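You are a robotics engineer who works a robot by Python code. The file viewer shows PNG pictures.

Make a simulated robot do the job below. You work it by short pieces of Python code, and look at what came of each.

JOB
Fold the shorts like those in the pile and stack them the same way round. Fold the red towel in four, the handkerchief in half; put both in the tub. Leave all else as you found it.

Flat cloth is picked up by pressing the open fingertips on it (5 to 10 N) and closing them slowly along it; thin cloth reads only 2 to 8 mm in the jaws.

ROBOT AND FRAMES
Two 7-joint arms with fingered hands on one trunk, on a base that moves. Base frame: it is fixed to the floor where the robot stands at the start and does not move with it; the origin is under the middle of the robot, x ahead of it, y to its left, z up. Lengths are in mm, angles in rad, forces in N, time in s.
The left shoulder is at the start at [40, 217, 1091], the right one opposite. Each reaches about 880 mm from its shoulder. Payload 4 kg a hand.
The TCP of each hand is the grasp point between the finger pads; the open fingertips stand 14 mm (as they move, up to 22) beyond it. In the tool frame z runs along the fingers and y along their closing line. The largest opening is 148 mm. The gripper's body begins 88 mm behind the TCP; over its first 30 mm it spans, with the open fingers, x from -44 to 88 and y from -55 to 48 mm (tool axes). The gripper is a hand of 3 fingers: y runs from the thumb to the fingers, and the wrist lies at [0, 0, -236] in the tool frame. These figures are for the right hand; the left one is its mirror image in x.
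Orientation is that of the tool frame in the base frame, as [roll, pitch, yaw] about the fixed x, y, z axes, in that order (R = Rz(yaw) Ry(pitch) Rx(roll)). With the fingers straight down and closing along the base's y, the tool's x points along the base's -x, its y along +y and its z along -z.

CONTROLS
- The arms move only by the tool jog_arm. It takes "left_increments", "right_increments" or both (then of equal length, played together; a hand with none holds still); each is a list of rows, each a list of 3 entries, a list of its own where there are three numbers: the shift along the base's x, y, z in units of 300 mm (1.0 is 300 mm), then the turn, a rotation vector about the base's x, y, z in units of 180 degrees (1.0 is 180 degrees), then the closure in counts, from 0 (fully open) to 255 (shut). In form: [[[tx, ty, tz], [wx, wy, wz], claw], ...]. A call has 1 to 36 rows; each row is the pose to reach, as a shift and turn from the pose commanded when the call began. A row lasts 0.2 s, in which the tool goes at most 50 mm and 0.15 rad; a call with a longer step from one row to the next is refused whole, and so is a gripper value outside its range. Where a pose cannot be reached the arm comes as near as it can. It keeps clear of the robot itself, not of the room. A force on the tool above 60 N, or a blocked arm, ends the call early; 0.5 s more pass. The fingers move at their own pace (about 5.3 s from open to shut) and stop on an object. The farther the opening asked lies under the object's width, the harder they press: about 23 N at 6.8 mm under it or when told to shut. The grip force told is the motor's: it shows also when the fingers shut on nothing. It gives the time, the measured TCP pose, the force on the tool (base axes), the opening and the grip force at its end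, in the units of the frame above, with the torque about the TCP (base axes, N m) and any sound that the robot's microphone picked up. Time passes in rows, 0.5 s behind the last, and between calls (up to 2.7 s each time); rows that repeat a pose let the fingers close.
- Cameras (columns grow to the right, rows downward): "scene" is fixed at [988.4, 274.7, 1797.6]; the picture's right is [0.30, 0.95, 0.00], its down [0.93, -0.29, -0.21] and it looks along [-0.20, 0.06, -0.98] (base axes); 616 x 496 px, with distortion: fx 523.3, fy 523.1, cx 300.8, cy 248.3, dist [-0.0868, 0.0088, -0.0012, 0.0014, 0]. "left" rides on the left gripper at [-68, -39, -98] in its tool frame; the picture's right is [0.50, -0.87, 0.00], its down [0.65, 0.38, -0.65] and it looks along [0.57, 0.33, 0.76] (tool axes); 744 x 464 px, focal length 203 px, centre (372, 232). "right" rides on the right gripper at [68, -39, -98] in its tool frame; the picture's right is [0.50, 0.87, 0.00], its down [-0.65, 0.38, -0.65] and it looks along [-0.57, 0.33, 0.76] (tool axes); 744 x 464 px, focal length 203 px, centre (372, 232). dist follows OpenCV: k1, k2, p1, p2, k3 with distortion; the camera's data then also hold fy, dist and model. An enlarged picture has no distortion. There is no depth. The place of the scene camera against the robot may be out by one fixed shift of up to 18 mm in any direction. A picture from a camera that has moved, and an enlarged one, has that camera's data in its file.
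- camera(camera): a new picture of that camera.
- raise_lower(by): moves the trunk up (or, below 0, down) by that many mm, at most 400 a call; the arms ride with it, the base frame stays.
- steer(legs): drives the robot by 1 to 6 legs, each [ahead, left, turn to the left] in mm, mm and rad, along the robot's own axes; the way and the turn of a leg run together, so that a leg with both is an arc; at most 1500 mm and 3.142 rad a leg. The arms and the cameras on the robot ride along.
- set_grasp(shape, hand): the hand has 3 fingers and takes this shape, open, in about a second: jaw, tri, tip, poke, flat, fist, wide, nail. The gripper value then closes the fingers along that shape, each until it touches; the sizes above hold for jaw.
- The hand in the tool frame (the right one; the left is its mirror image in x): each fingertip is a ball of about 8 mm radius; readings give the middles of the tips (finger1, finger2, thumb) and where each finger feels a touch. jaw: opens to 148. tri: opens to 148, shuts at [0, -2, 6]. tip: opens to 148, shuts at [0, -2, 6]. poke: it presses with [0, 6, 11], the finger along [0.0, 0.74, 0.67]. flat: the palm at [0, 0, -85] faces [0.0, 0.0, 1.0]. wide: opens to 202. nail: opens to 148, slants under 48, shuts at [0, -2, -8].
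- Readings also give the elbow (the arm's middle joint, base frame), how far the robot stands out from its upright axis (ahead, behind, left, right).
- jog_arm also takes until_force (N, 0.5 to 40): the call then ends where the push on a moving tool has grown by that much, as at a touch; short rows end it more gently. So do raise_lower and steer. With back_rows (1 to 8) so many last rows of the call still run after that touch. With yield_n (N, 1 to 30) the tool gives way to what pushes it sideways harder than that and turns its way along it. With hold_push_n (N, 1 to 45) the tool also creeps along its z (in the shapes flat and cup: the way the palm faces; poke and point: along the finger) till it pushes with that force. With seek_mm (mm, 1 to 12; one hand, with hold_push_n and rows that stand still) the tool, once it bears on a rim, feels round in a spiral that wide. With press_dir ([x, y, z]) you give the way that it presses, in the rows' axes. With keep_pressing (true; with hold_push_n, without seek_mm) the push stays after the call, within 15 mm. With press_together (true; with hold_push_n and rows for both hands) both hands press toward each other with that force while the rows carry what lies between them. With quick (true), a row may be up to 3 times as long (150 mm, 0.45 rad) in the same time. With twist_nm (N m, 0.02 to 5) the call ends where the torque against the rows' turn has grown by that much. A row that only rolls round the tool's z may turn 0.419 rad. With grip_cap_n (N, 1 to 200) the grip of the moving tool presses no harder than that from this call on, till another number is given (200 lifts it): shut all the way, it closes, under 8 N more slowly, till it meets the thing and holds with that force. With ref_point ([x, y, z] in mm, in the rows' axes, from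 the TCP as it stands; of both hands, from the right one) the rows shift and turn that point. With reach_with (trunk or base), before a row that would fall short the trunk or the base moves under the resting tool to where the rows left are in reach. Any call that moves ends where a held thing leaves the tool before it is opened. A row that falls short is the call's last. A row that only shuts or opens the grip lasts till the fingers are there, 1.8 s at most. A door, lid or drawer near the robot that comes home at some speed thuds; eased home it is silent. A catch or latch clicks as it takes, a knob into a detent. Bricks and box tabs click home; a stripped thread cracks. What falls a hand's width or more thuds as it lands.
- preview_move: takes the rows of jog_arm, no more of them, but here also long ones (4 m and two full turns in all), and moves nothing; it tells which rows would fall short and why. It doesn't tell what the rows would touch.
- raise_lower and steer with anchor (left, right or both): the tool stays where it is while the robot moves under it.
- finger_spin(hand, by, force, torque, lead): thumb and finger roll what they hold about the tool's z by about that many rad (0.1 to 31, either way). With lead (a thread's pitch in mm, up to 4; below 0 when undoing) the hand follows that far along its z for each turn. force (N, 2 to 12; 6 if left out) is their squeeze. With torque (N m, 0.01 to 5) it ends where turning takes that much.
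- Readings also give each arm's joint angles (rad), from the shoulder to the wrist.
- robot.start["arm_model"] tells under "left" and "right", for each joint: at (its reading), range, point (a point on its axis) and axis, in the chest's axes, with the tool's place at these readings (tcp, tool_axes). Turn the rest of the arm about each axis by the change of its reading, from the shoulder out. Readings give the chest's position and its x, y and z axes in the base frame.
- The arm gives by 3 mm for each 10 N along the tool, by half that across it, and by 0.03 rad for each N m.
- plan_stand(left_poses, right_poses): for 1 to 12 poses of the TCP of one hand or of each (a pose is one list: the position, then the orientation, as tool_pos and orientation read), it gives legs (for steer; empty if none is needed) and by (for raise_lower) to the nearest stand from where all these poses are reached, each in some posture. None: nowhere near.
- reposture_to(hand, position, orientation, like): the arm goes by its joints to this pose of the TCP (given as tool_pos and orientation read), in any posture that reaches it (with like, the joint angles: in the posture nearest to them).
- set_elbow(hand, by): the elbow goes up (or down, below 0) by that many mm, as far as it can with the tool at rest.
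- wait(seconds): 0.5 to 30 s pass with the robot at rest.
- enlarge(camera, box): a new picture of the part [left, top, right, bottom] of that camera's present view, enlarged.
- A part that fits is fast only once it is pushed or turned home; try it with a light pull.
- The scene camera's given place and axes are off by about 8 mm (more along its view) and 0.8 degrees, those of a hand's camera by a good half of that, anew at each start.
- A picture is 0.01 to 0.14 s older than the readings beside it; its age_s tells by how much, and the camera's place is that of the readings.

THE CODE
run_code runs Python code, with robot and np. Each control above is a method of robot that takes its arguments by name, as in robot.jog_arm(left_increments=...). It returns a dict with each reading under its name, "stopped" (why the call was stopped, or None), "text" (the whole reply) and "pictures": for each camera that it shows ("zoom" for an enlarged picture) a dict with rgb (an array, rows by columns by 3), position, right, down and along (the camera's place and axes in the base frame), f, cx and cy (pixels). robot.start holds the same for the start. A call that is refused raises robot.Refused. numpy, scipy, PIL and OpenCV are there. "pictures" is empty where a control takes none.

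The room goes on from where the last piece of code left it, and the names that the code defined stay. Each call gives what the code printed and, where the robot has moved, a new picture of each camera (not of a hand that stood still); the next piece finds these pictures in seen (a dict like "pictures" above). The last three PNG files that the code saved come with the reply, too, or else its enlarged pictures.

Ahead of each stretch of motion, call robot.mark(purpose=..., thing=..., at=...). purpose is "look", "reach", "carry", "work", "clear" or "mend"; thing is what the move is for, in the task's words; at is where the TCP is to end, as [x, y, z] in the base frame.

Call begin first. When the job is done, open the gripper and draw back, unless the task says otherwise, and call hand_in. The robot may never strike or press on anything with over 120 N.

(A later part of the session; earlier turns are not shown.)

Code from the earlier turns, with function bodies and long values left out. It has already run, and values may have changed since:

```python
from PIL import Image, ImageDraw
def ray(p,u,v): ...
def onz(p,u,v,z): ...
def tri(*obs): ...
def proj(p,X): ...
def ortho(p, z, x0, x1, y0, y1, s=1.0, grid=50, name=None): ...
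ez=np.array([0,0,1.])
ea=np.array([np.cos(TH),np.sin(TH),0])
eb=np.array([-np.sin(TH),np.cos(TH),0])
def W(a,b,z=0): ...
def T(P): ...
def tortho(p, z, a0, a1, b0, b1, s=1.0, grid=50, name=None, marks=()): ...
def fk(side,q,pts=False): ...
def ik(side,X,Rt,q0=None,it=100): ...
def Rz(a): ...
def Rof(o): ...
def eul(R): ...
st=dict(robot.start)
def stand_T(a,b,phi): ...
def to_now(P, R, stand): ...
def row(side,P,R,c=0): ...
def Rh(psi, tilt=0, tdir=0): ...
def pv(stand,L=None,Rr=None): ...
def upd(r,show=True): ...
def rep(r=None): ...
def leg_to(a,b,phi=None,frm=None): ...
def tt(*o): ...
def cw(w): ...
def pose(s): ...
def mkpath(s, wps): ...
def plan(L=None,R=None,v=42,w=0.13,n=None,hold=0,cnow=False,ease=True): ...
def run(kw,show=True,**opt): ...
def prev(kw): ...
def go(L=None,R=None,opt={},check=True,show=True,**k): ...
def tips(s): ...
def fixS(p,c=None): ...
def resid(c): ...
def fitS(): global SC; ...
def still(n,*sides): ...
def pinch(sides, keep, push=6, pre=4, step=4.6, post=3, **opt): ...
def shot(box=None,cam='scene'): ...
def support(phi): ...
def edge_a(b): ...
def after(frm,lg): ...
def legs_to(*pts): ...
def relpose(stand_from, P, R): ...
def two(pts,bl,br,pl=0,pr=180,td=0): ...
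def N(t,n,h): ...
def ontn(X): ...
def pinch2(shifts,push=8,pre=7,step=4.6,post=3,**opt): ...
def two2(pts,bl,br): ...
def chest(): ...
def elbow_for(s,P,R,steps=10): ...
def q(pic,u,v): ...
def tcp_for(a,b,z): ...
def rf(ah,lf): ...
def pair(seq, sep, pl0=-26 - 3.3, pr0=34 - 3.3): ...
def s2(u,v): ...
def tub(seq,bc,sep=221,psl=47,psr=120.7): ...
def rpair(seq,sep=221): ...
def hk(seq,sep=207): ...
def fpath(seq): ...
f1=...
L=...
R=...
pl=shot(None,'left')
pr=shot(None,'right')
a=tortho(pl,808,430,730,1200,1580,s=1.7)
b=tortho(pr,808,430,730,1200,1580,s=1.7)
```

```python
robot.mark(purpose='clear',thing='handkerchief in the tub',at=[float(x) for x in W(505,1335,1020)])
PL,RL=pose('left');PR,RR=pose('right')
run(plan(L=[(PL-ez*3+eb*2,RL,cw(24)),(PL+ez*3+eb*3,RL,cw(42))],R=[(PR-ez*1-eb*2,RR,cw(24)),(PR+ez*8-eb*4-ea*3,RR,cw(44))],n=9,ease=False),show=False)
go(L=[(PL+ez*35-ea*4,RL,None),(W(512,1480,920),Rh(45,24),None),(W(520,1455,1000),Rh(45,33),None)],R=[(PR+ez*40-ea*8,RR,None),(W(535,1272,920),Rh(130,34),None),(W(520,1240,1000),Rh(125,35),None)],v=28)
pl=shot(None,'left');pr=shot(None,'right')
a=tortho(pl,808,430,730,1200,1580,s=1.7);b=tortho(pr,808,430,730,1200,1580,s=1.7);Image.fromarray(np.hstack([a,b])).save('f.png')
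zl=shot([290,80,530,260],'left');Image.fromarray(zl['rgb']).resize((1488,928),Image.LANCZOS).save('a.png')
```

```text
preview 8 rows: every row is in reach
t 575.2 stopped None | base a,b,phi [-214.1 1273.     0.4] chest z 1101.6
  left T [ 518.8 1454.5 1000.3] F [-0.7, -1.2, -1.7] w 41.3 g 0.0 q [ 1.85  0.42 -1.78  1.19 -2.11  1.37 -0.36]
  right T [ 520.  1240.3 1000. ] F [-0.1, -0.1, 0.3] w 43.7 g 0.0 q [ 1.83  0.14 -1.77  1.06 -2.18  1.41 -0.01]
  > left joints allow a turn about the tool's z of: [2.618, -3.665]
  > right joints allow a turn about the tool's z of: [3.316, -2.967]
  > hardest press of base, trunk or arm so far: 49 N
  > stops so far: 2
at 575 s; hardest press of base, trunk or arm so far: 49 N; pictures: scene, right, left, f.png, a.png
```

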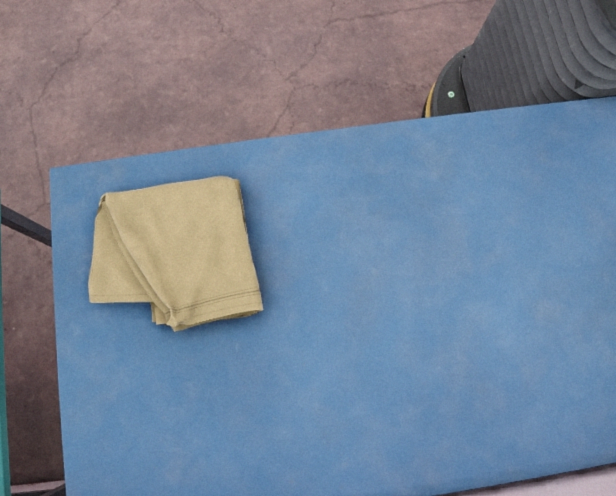

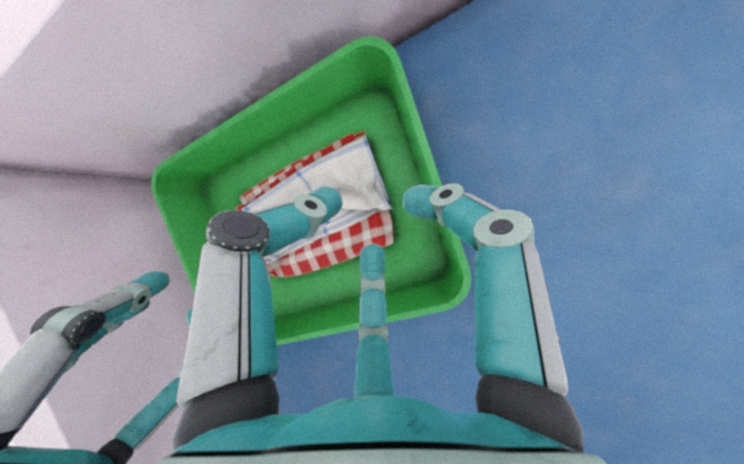

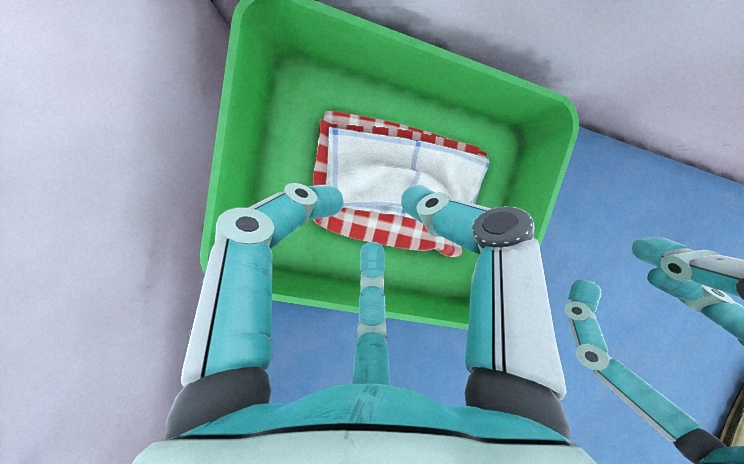

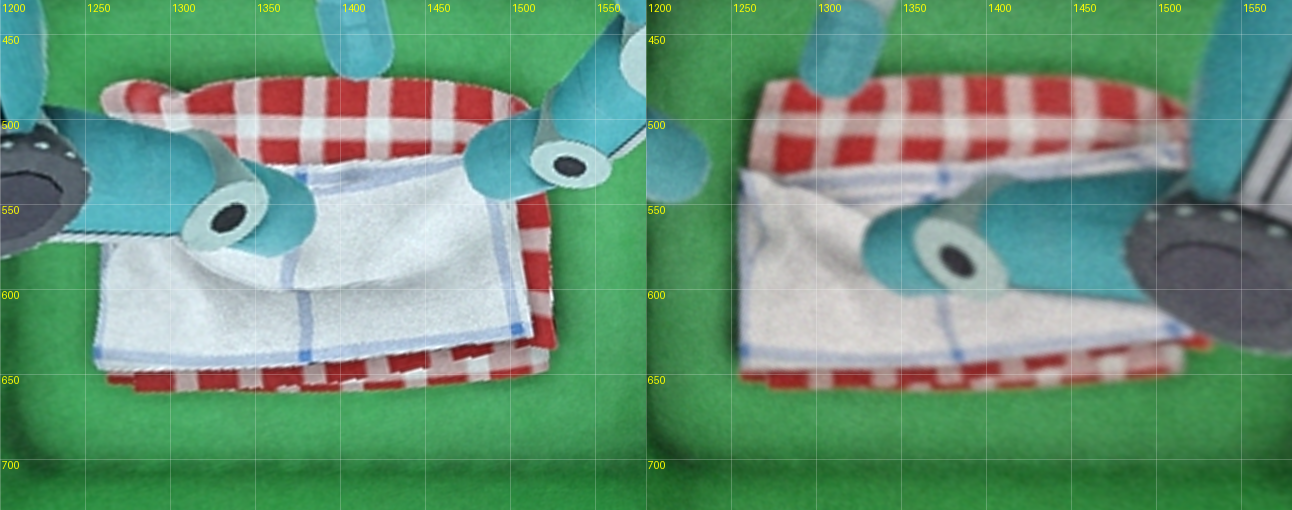

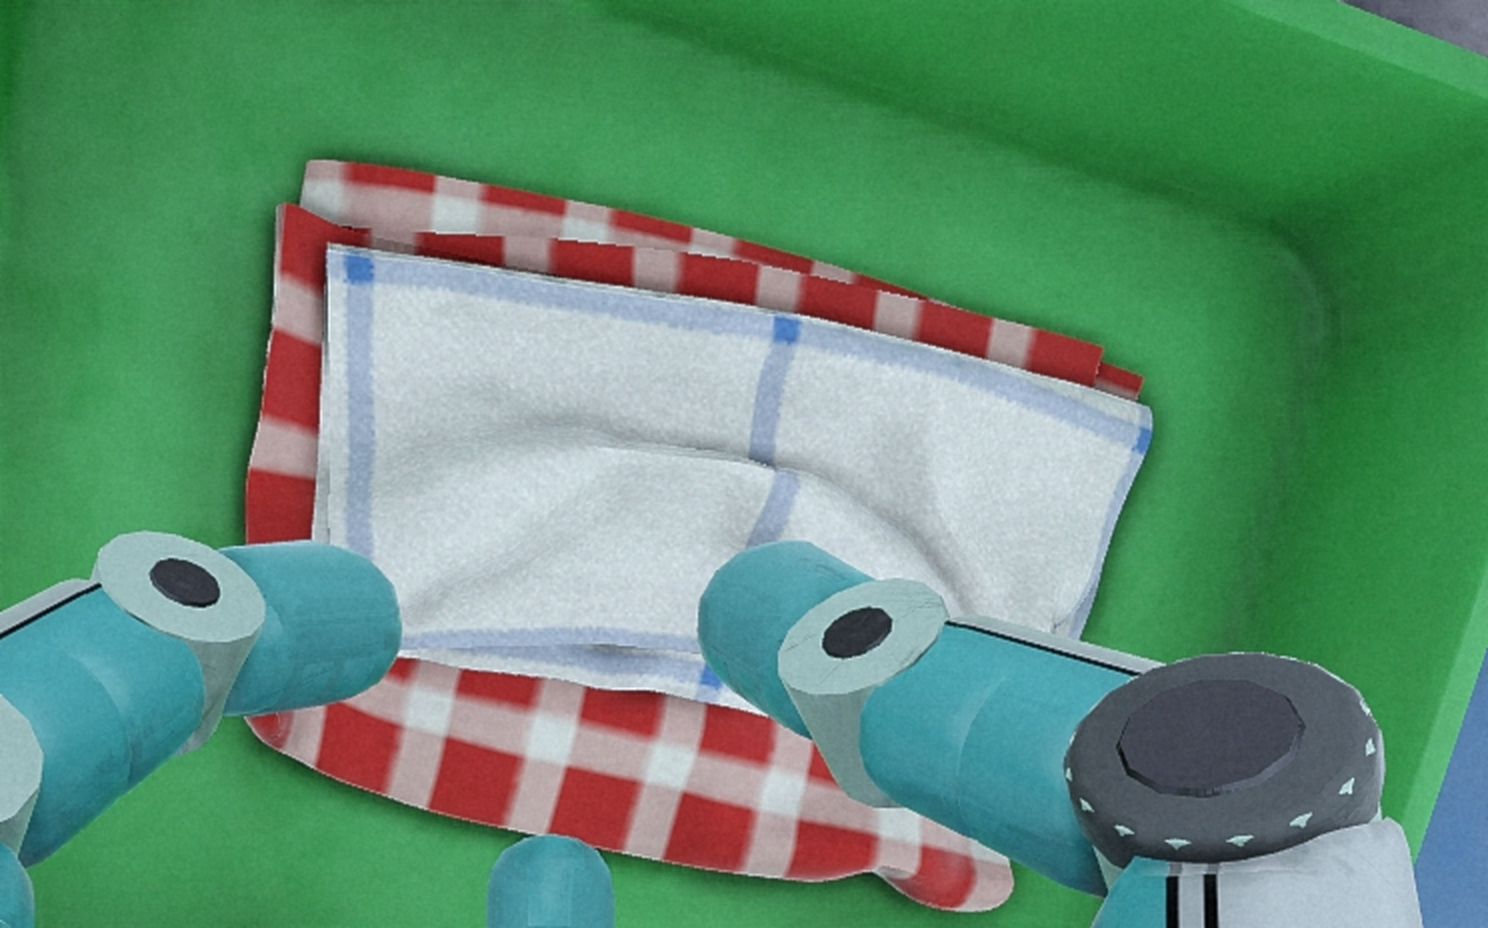

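```python
robot.mark(purpose='clear',thing='hands away from the tub',at=[float(x) for x in W(440,1280,1060)])
go(L=[(W(455,1400,1055),Rh(45,28),0)],R=[(W(425,1150,1055),Rh(125,28),0)],n=18,cnow=True)
pl=shot(None,'left');pr=shot(None,'right')
zl=shot([260,40,500,220],'left');Image.fromarray(zl['rgb']).resize((1488,928),Image.LANCZOS).save('a.png')
zr=shot([200,100,380,240],'right');Image.fromarray(zr['rgb']).resize((1488,928),Image.LANCZOS).save('b.png')
a=tortho(zl,808,430,730,1200,1580,s=1.7);b=tortho(zr,808,430,730,1200,1580,s=1.7);Image.fromarray(np.hstack([a,b])).save('f.png')
print(T(st['left_elbow']))
```

```text
preview 18 rows: every row is in reach
t 580.0 stopped None | base a,b,phi [-214.1 1273.     0.4] chest z 1101.4
  left T [ 455.7 1400.7 1055. ] F [-0.1, -1.2, -1.3] w 147.9 g 0.0 q [ 1.99  0.38 -1.78  1.32 -2.04  1.58 -0.3 ]
  right T [ 425.1 1150.8 1054.1] F [-0.3, -0.1, 0.7] w 147.2 g 0.1 q [ 2.01  0.45 -1.75  1.5  -2.1   1.64 -0.03]
  > left joints allow a turn about the tool's z of: [2.618, -3.665]
  > right joints allow a turn about the tool's z of: [3.491, -2.967]
  > hardest press of base, trunk or arm so far: 49 N
  > stops so far: 2
[ 144.768 1601.716 1240.   ]
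at 580 s; hardest press of base, trunk or arm so far: 49 N; pictures: scene, right, left, a.png, b.png, f.png
```

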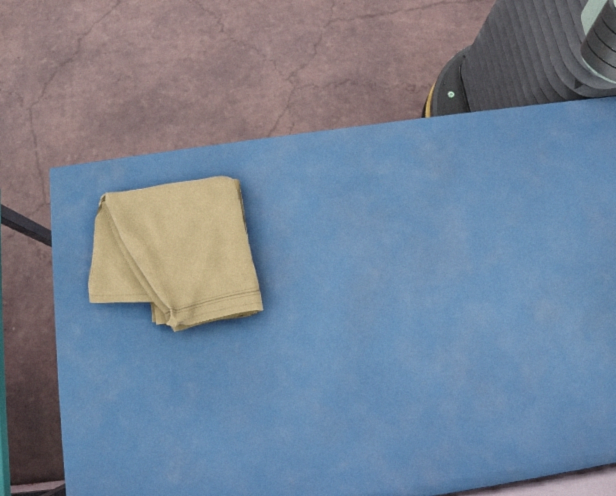

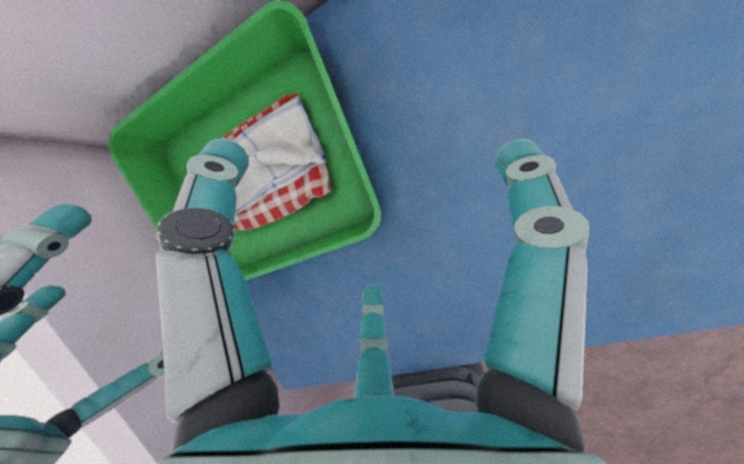

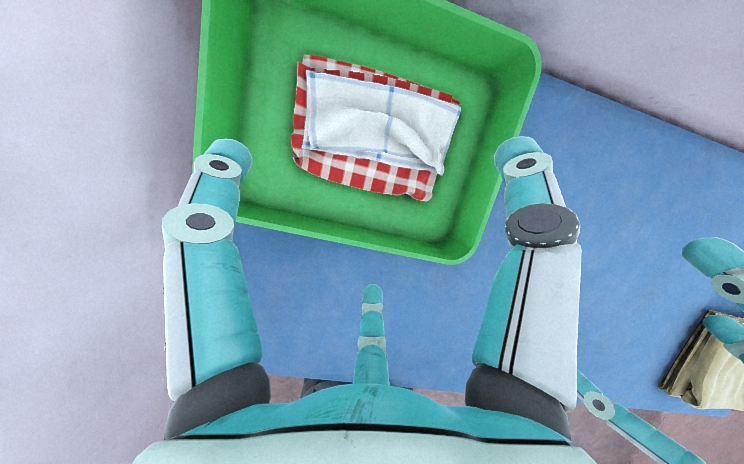

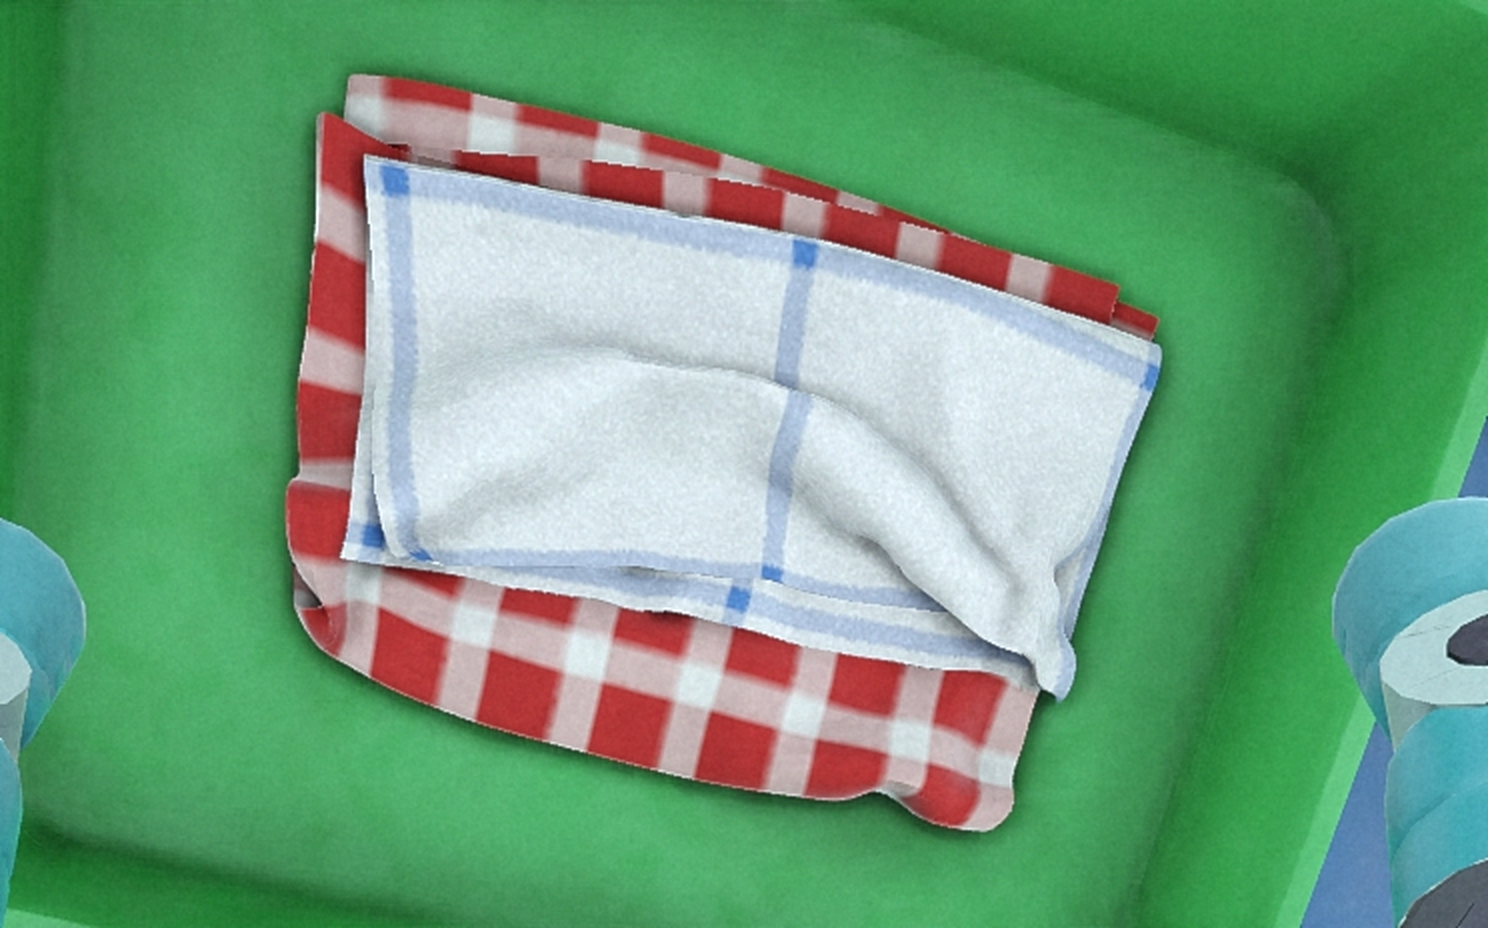

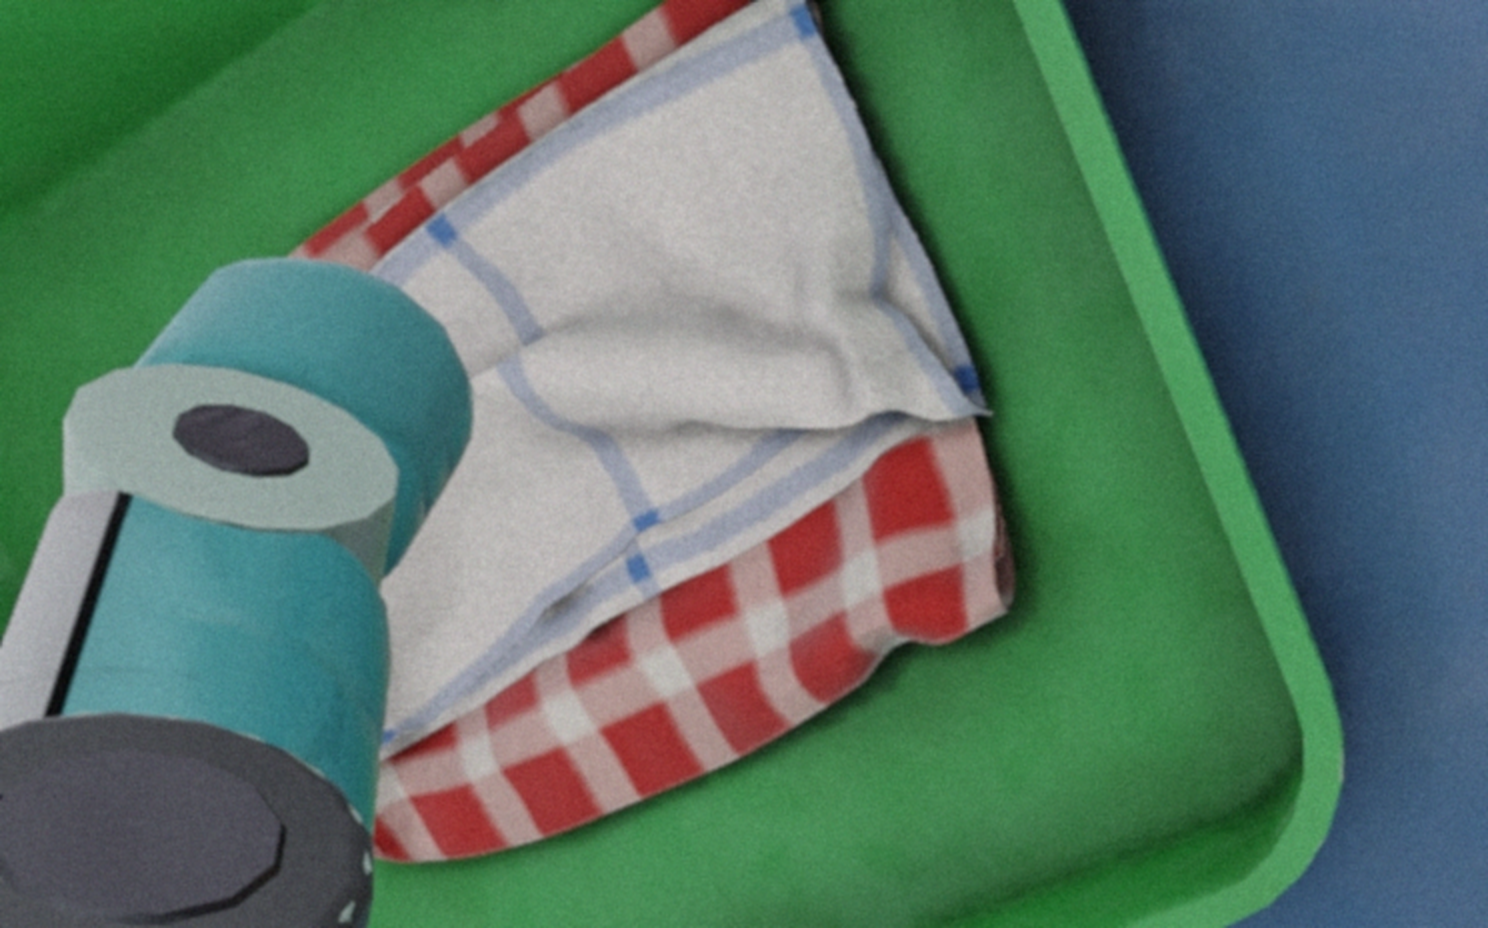

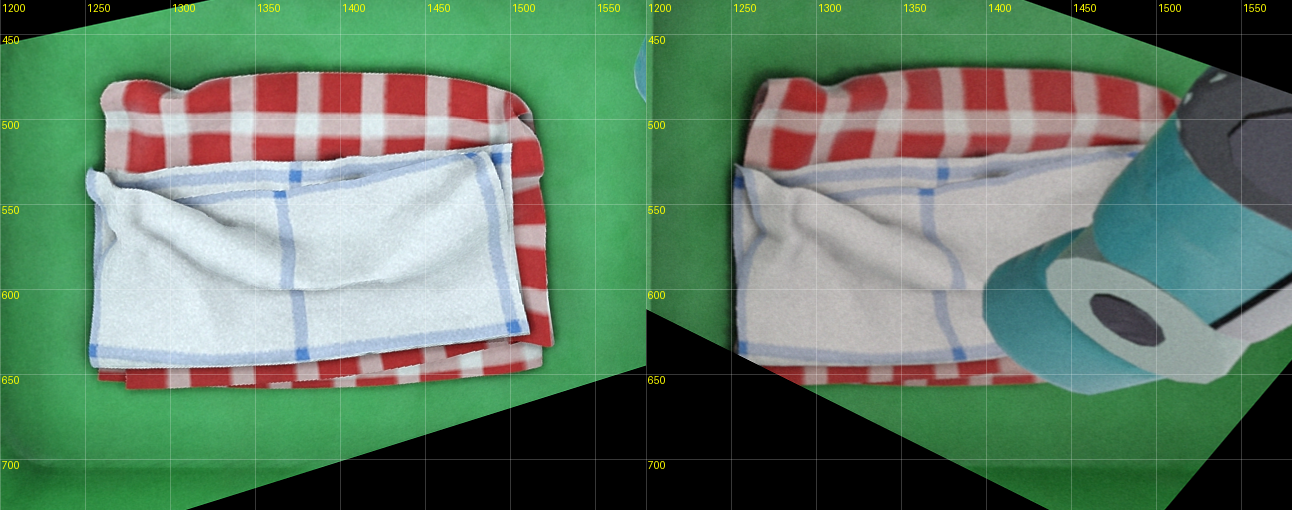

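```python
print(tt((zl,795/2,395/2),(zr,515/2,358/2)),tt((zl,805/2,253/2),(zr,441/2,230/2)),tt((zl,738/2,599/2),(zr,637/2,568/2)))
p0=fixS(robot.start['pictures']['scene']);p=shot()
Image.fromarray(np.hstack([p0['rgb'],p['rgb']])).save('s.png')
z=shot([60,150,300,350]);
a=tortho(p0,815,40,450,30,470,s=1.6);b=tortho(z,835,40,450,30,470,s=1.6);Image.fromarray(np.hstack([a,b])).save('o.png')
a=tortho(pl,877,330,780,1130,1680,s=1.2);Image.fromarray(a).save('f.png')
```

```text
(array([ 594. , 1371.8,  820.2]), array([0.4, 0.4])) (array([ 634.4, 1378.2,  815.9]), array([0.5, 0.5])) (array([ 532.3, 1373.6,  809.4]), array([0.8, 0.8]))
at 580 s; hardest press of base, trunk or arm so far: 49 N; pictures: s.png, o.png, f.png
```

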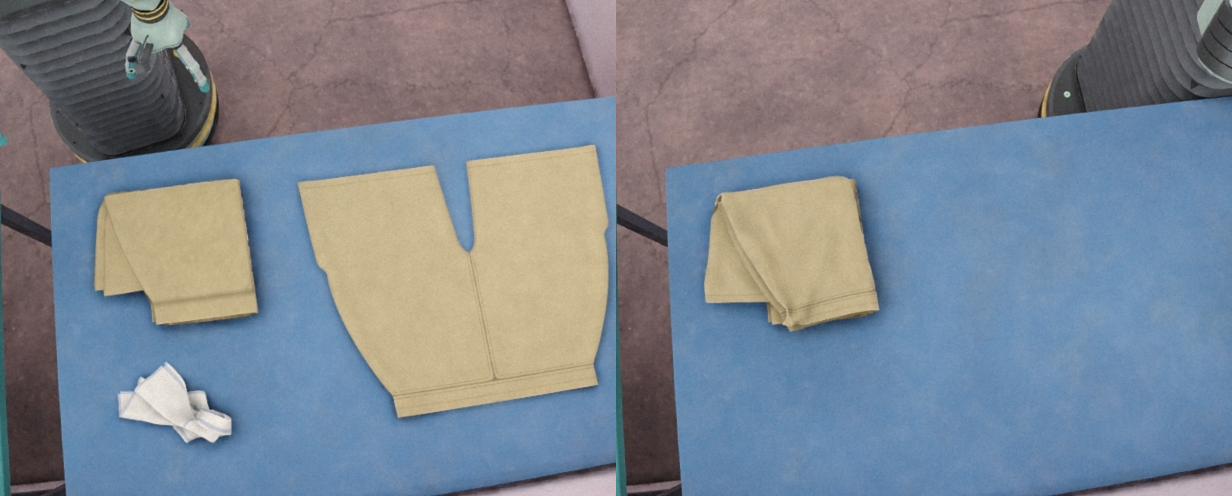

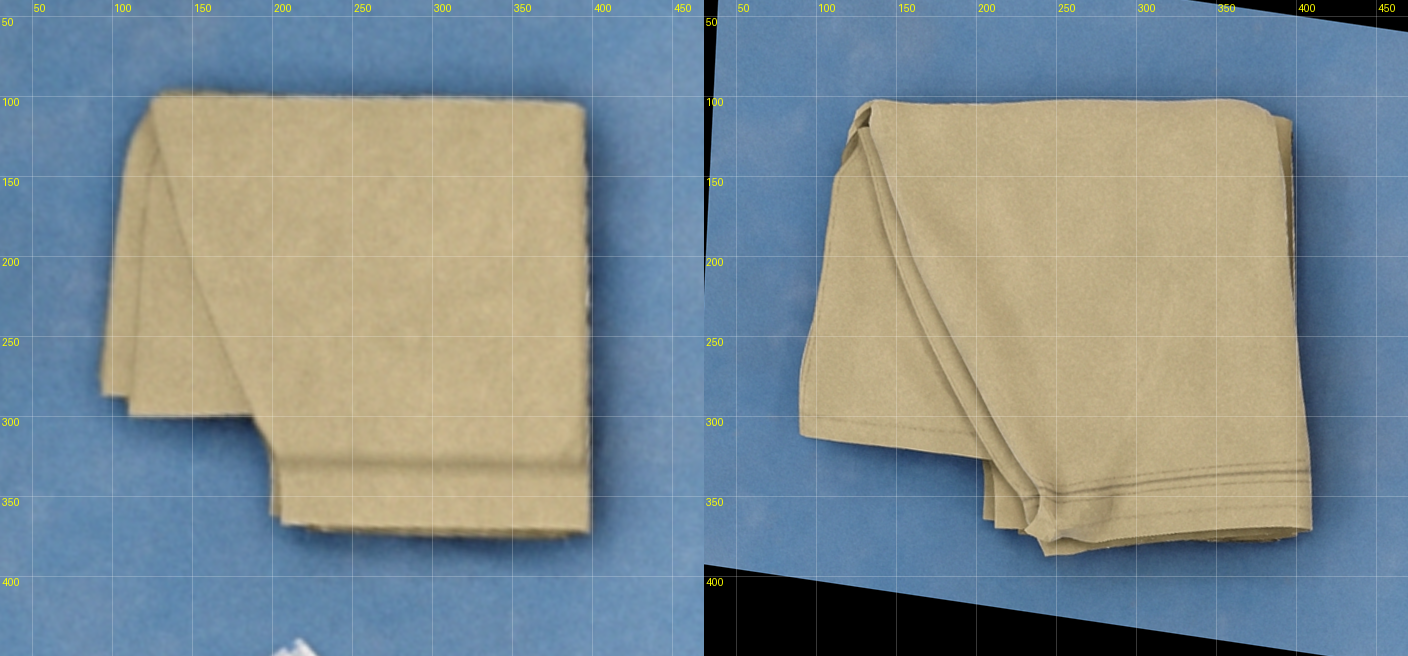

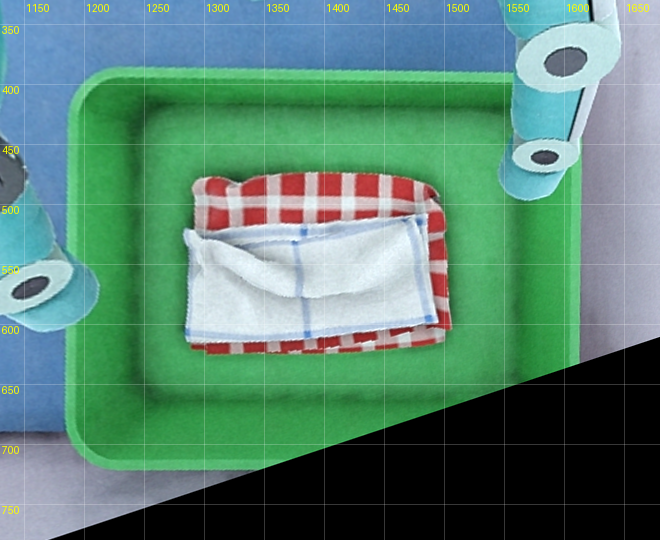

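Request:
hand_in()

```text
Handed in.
```

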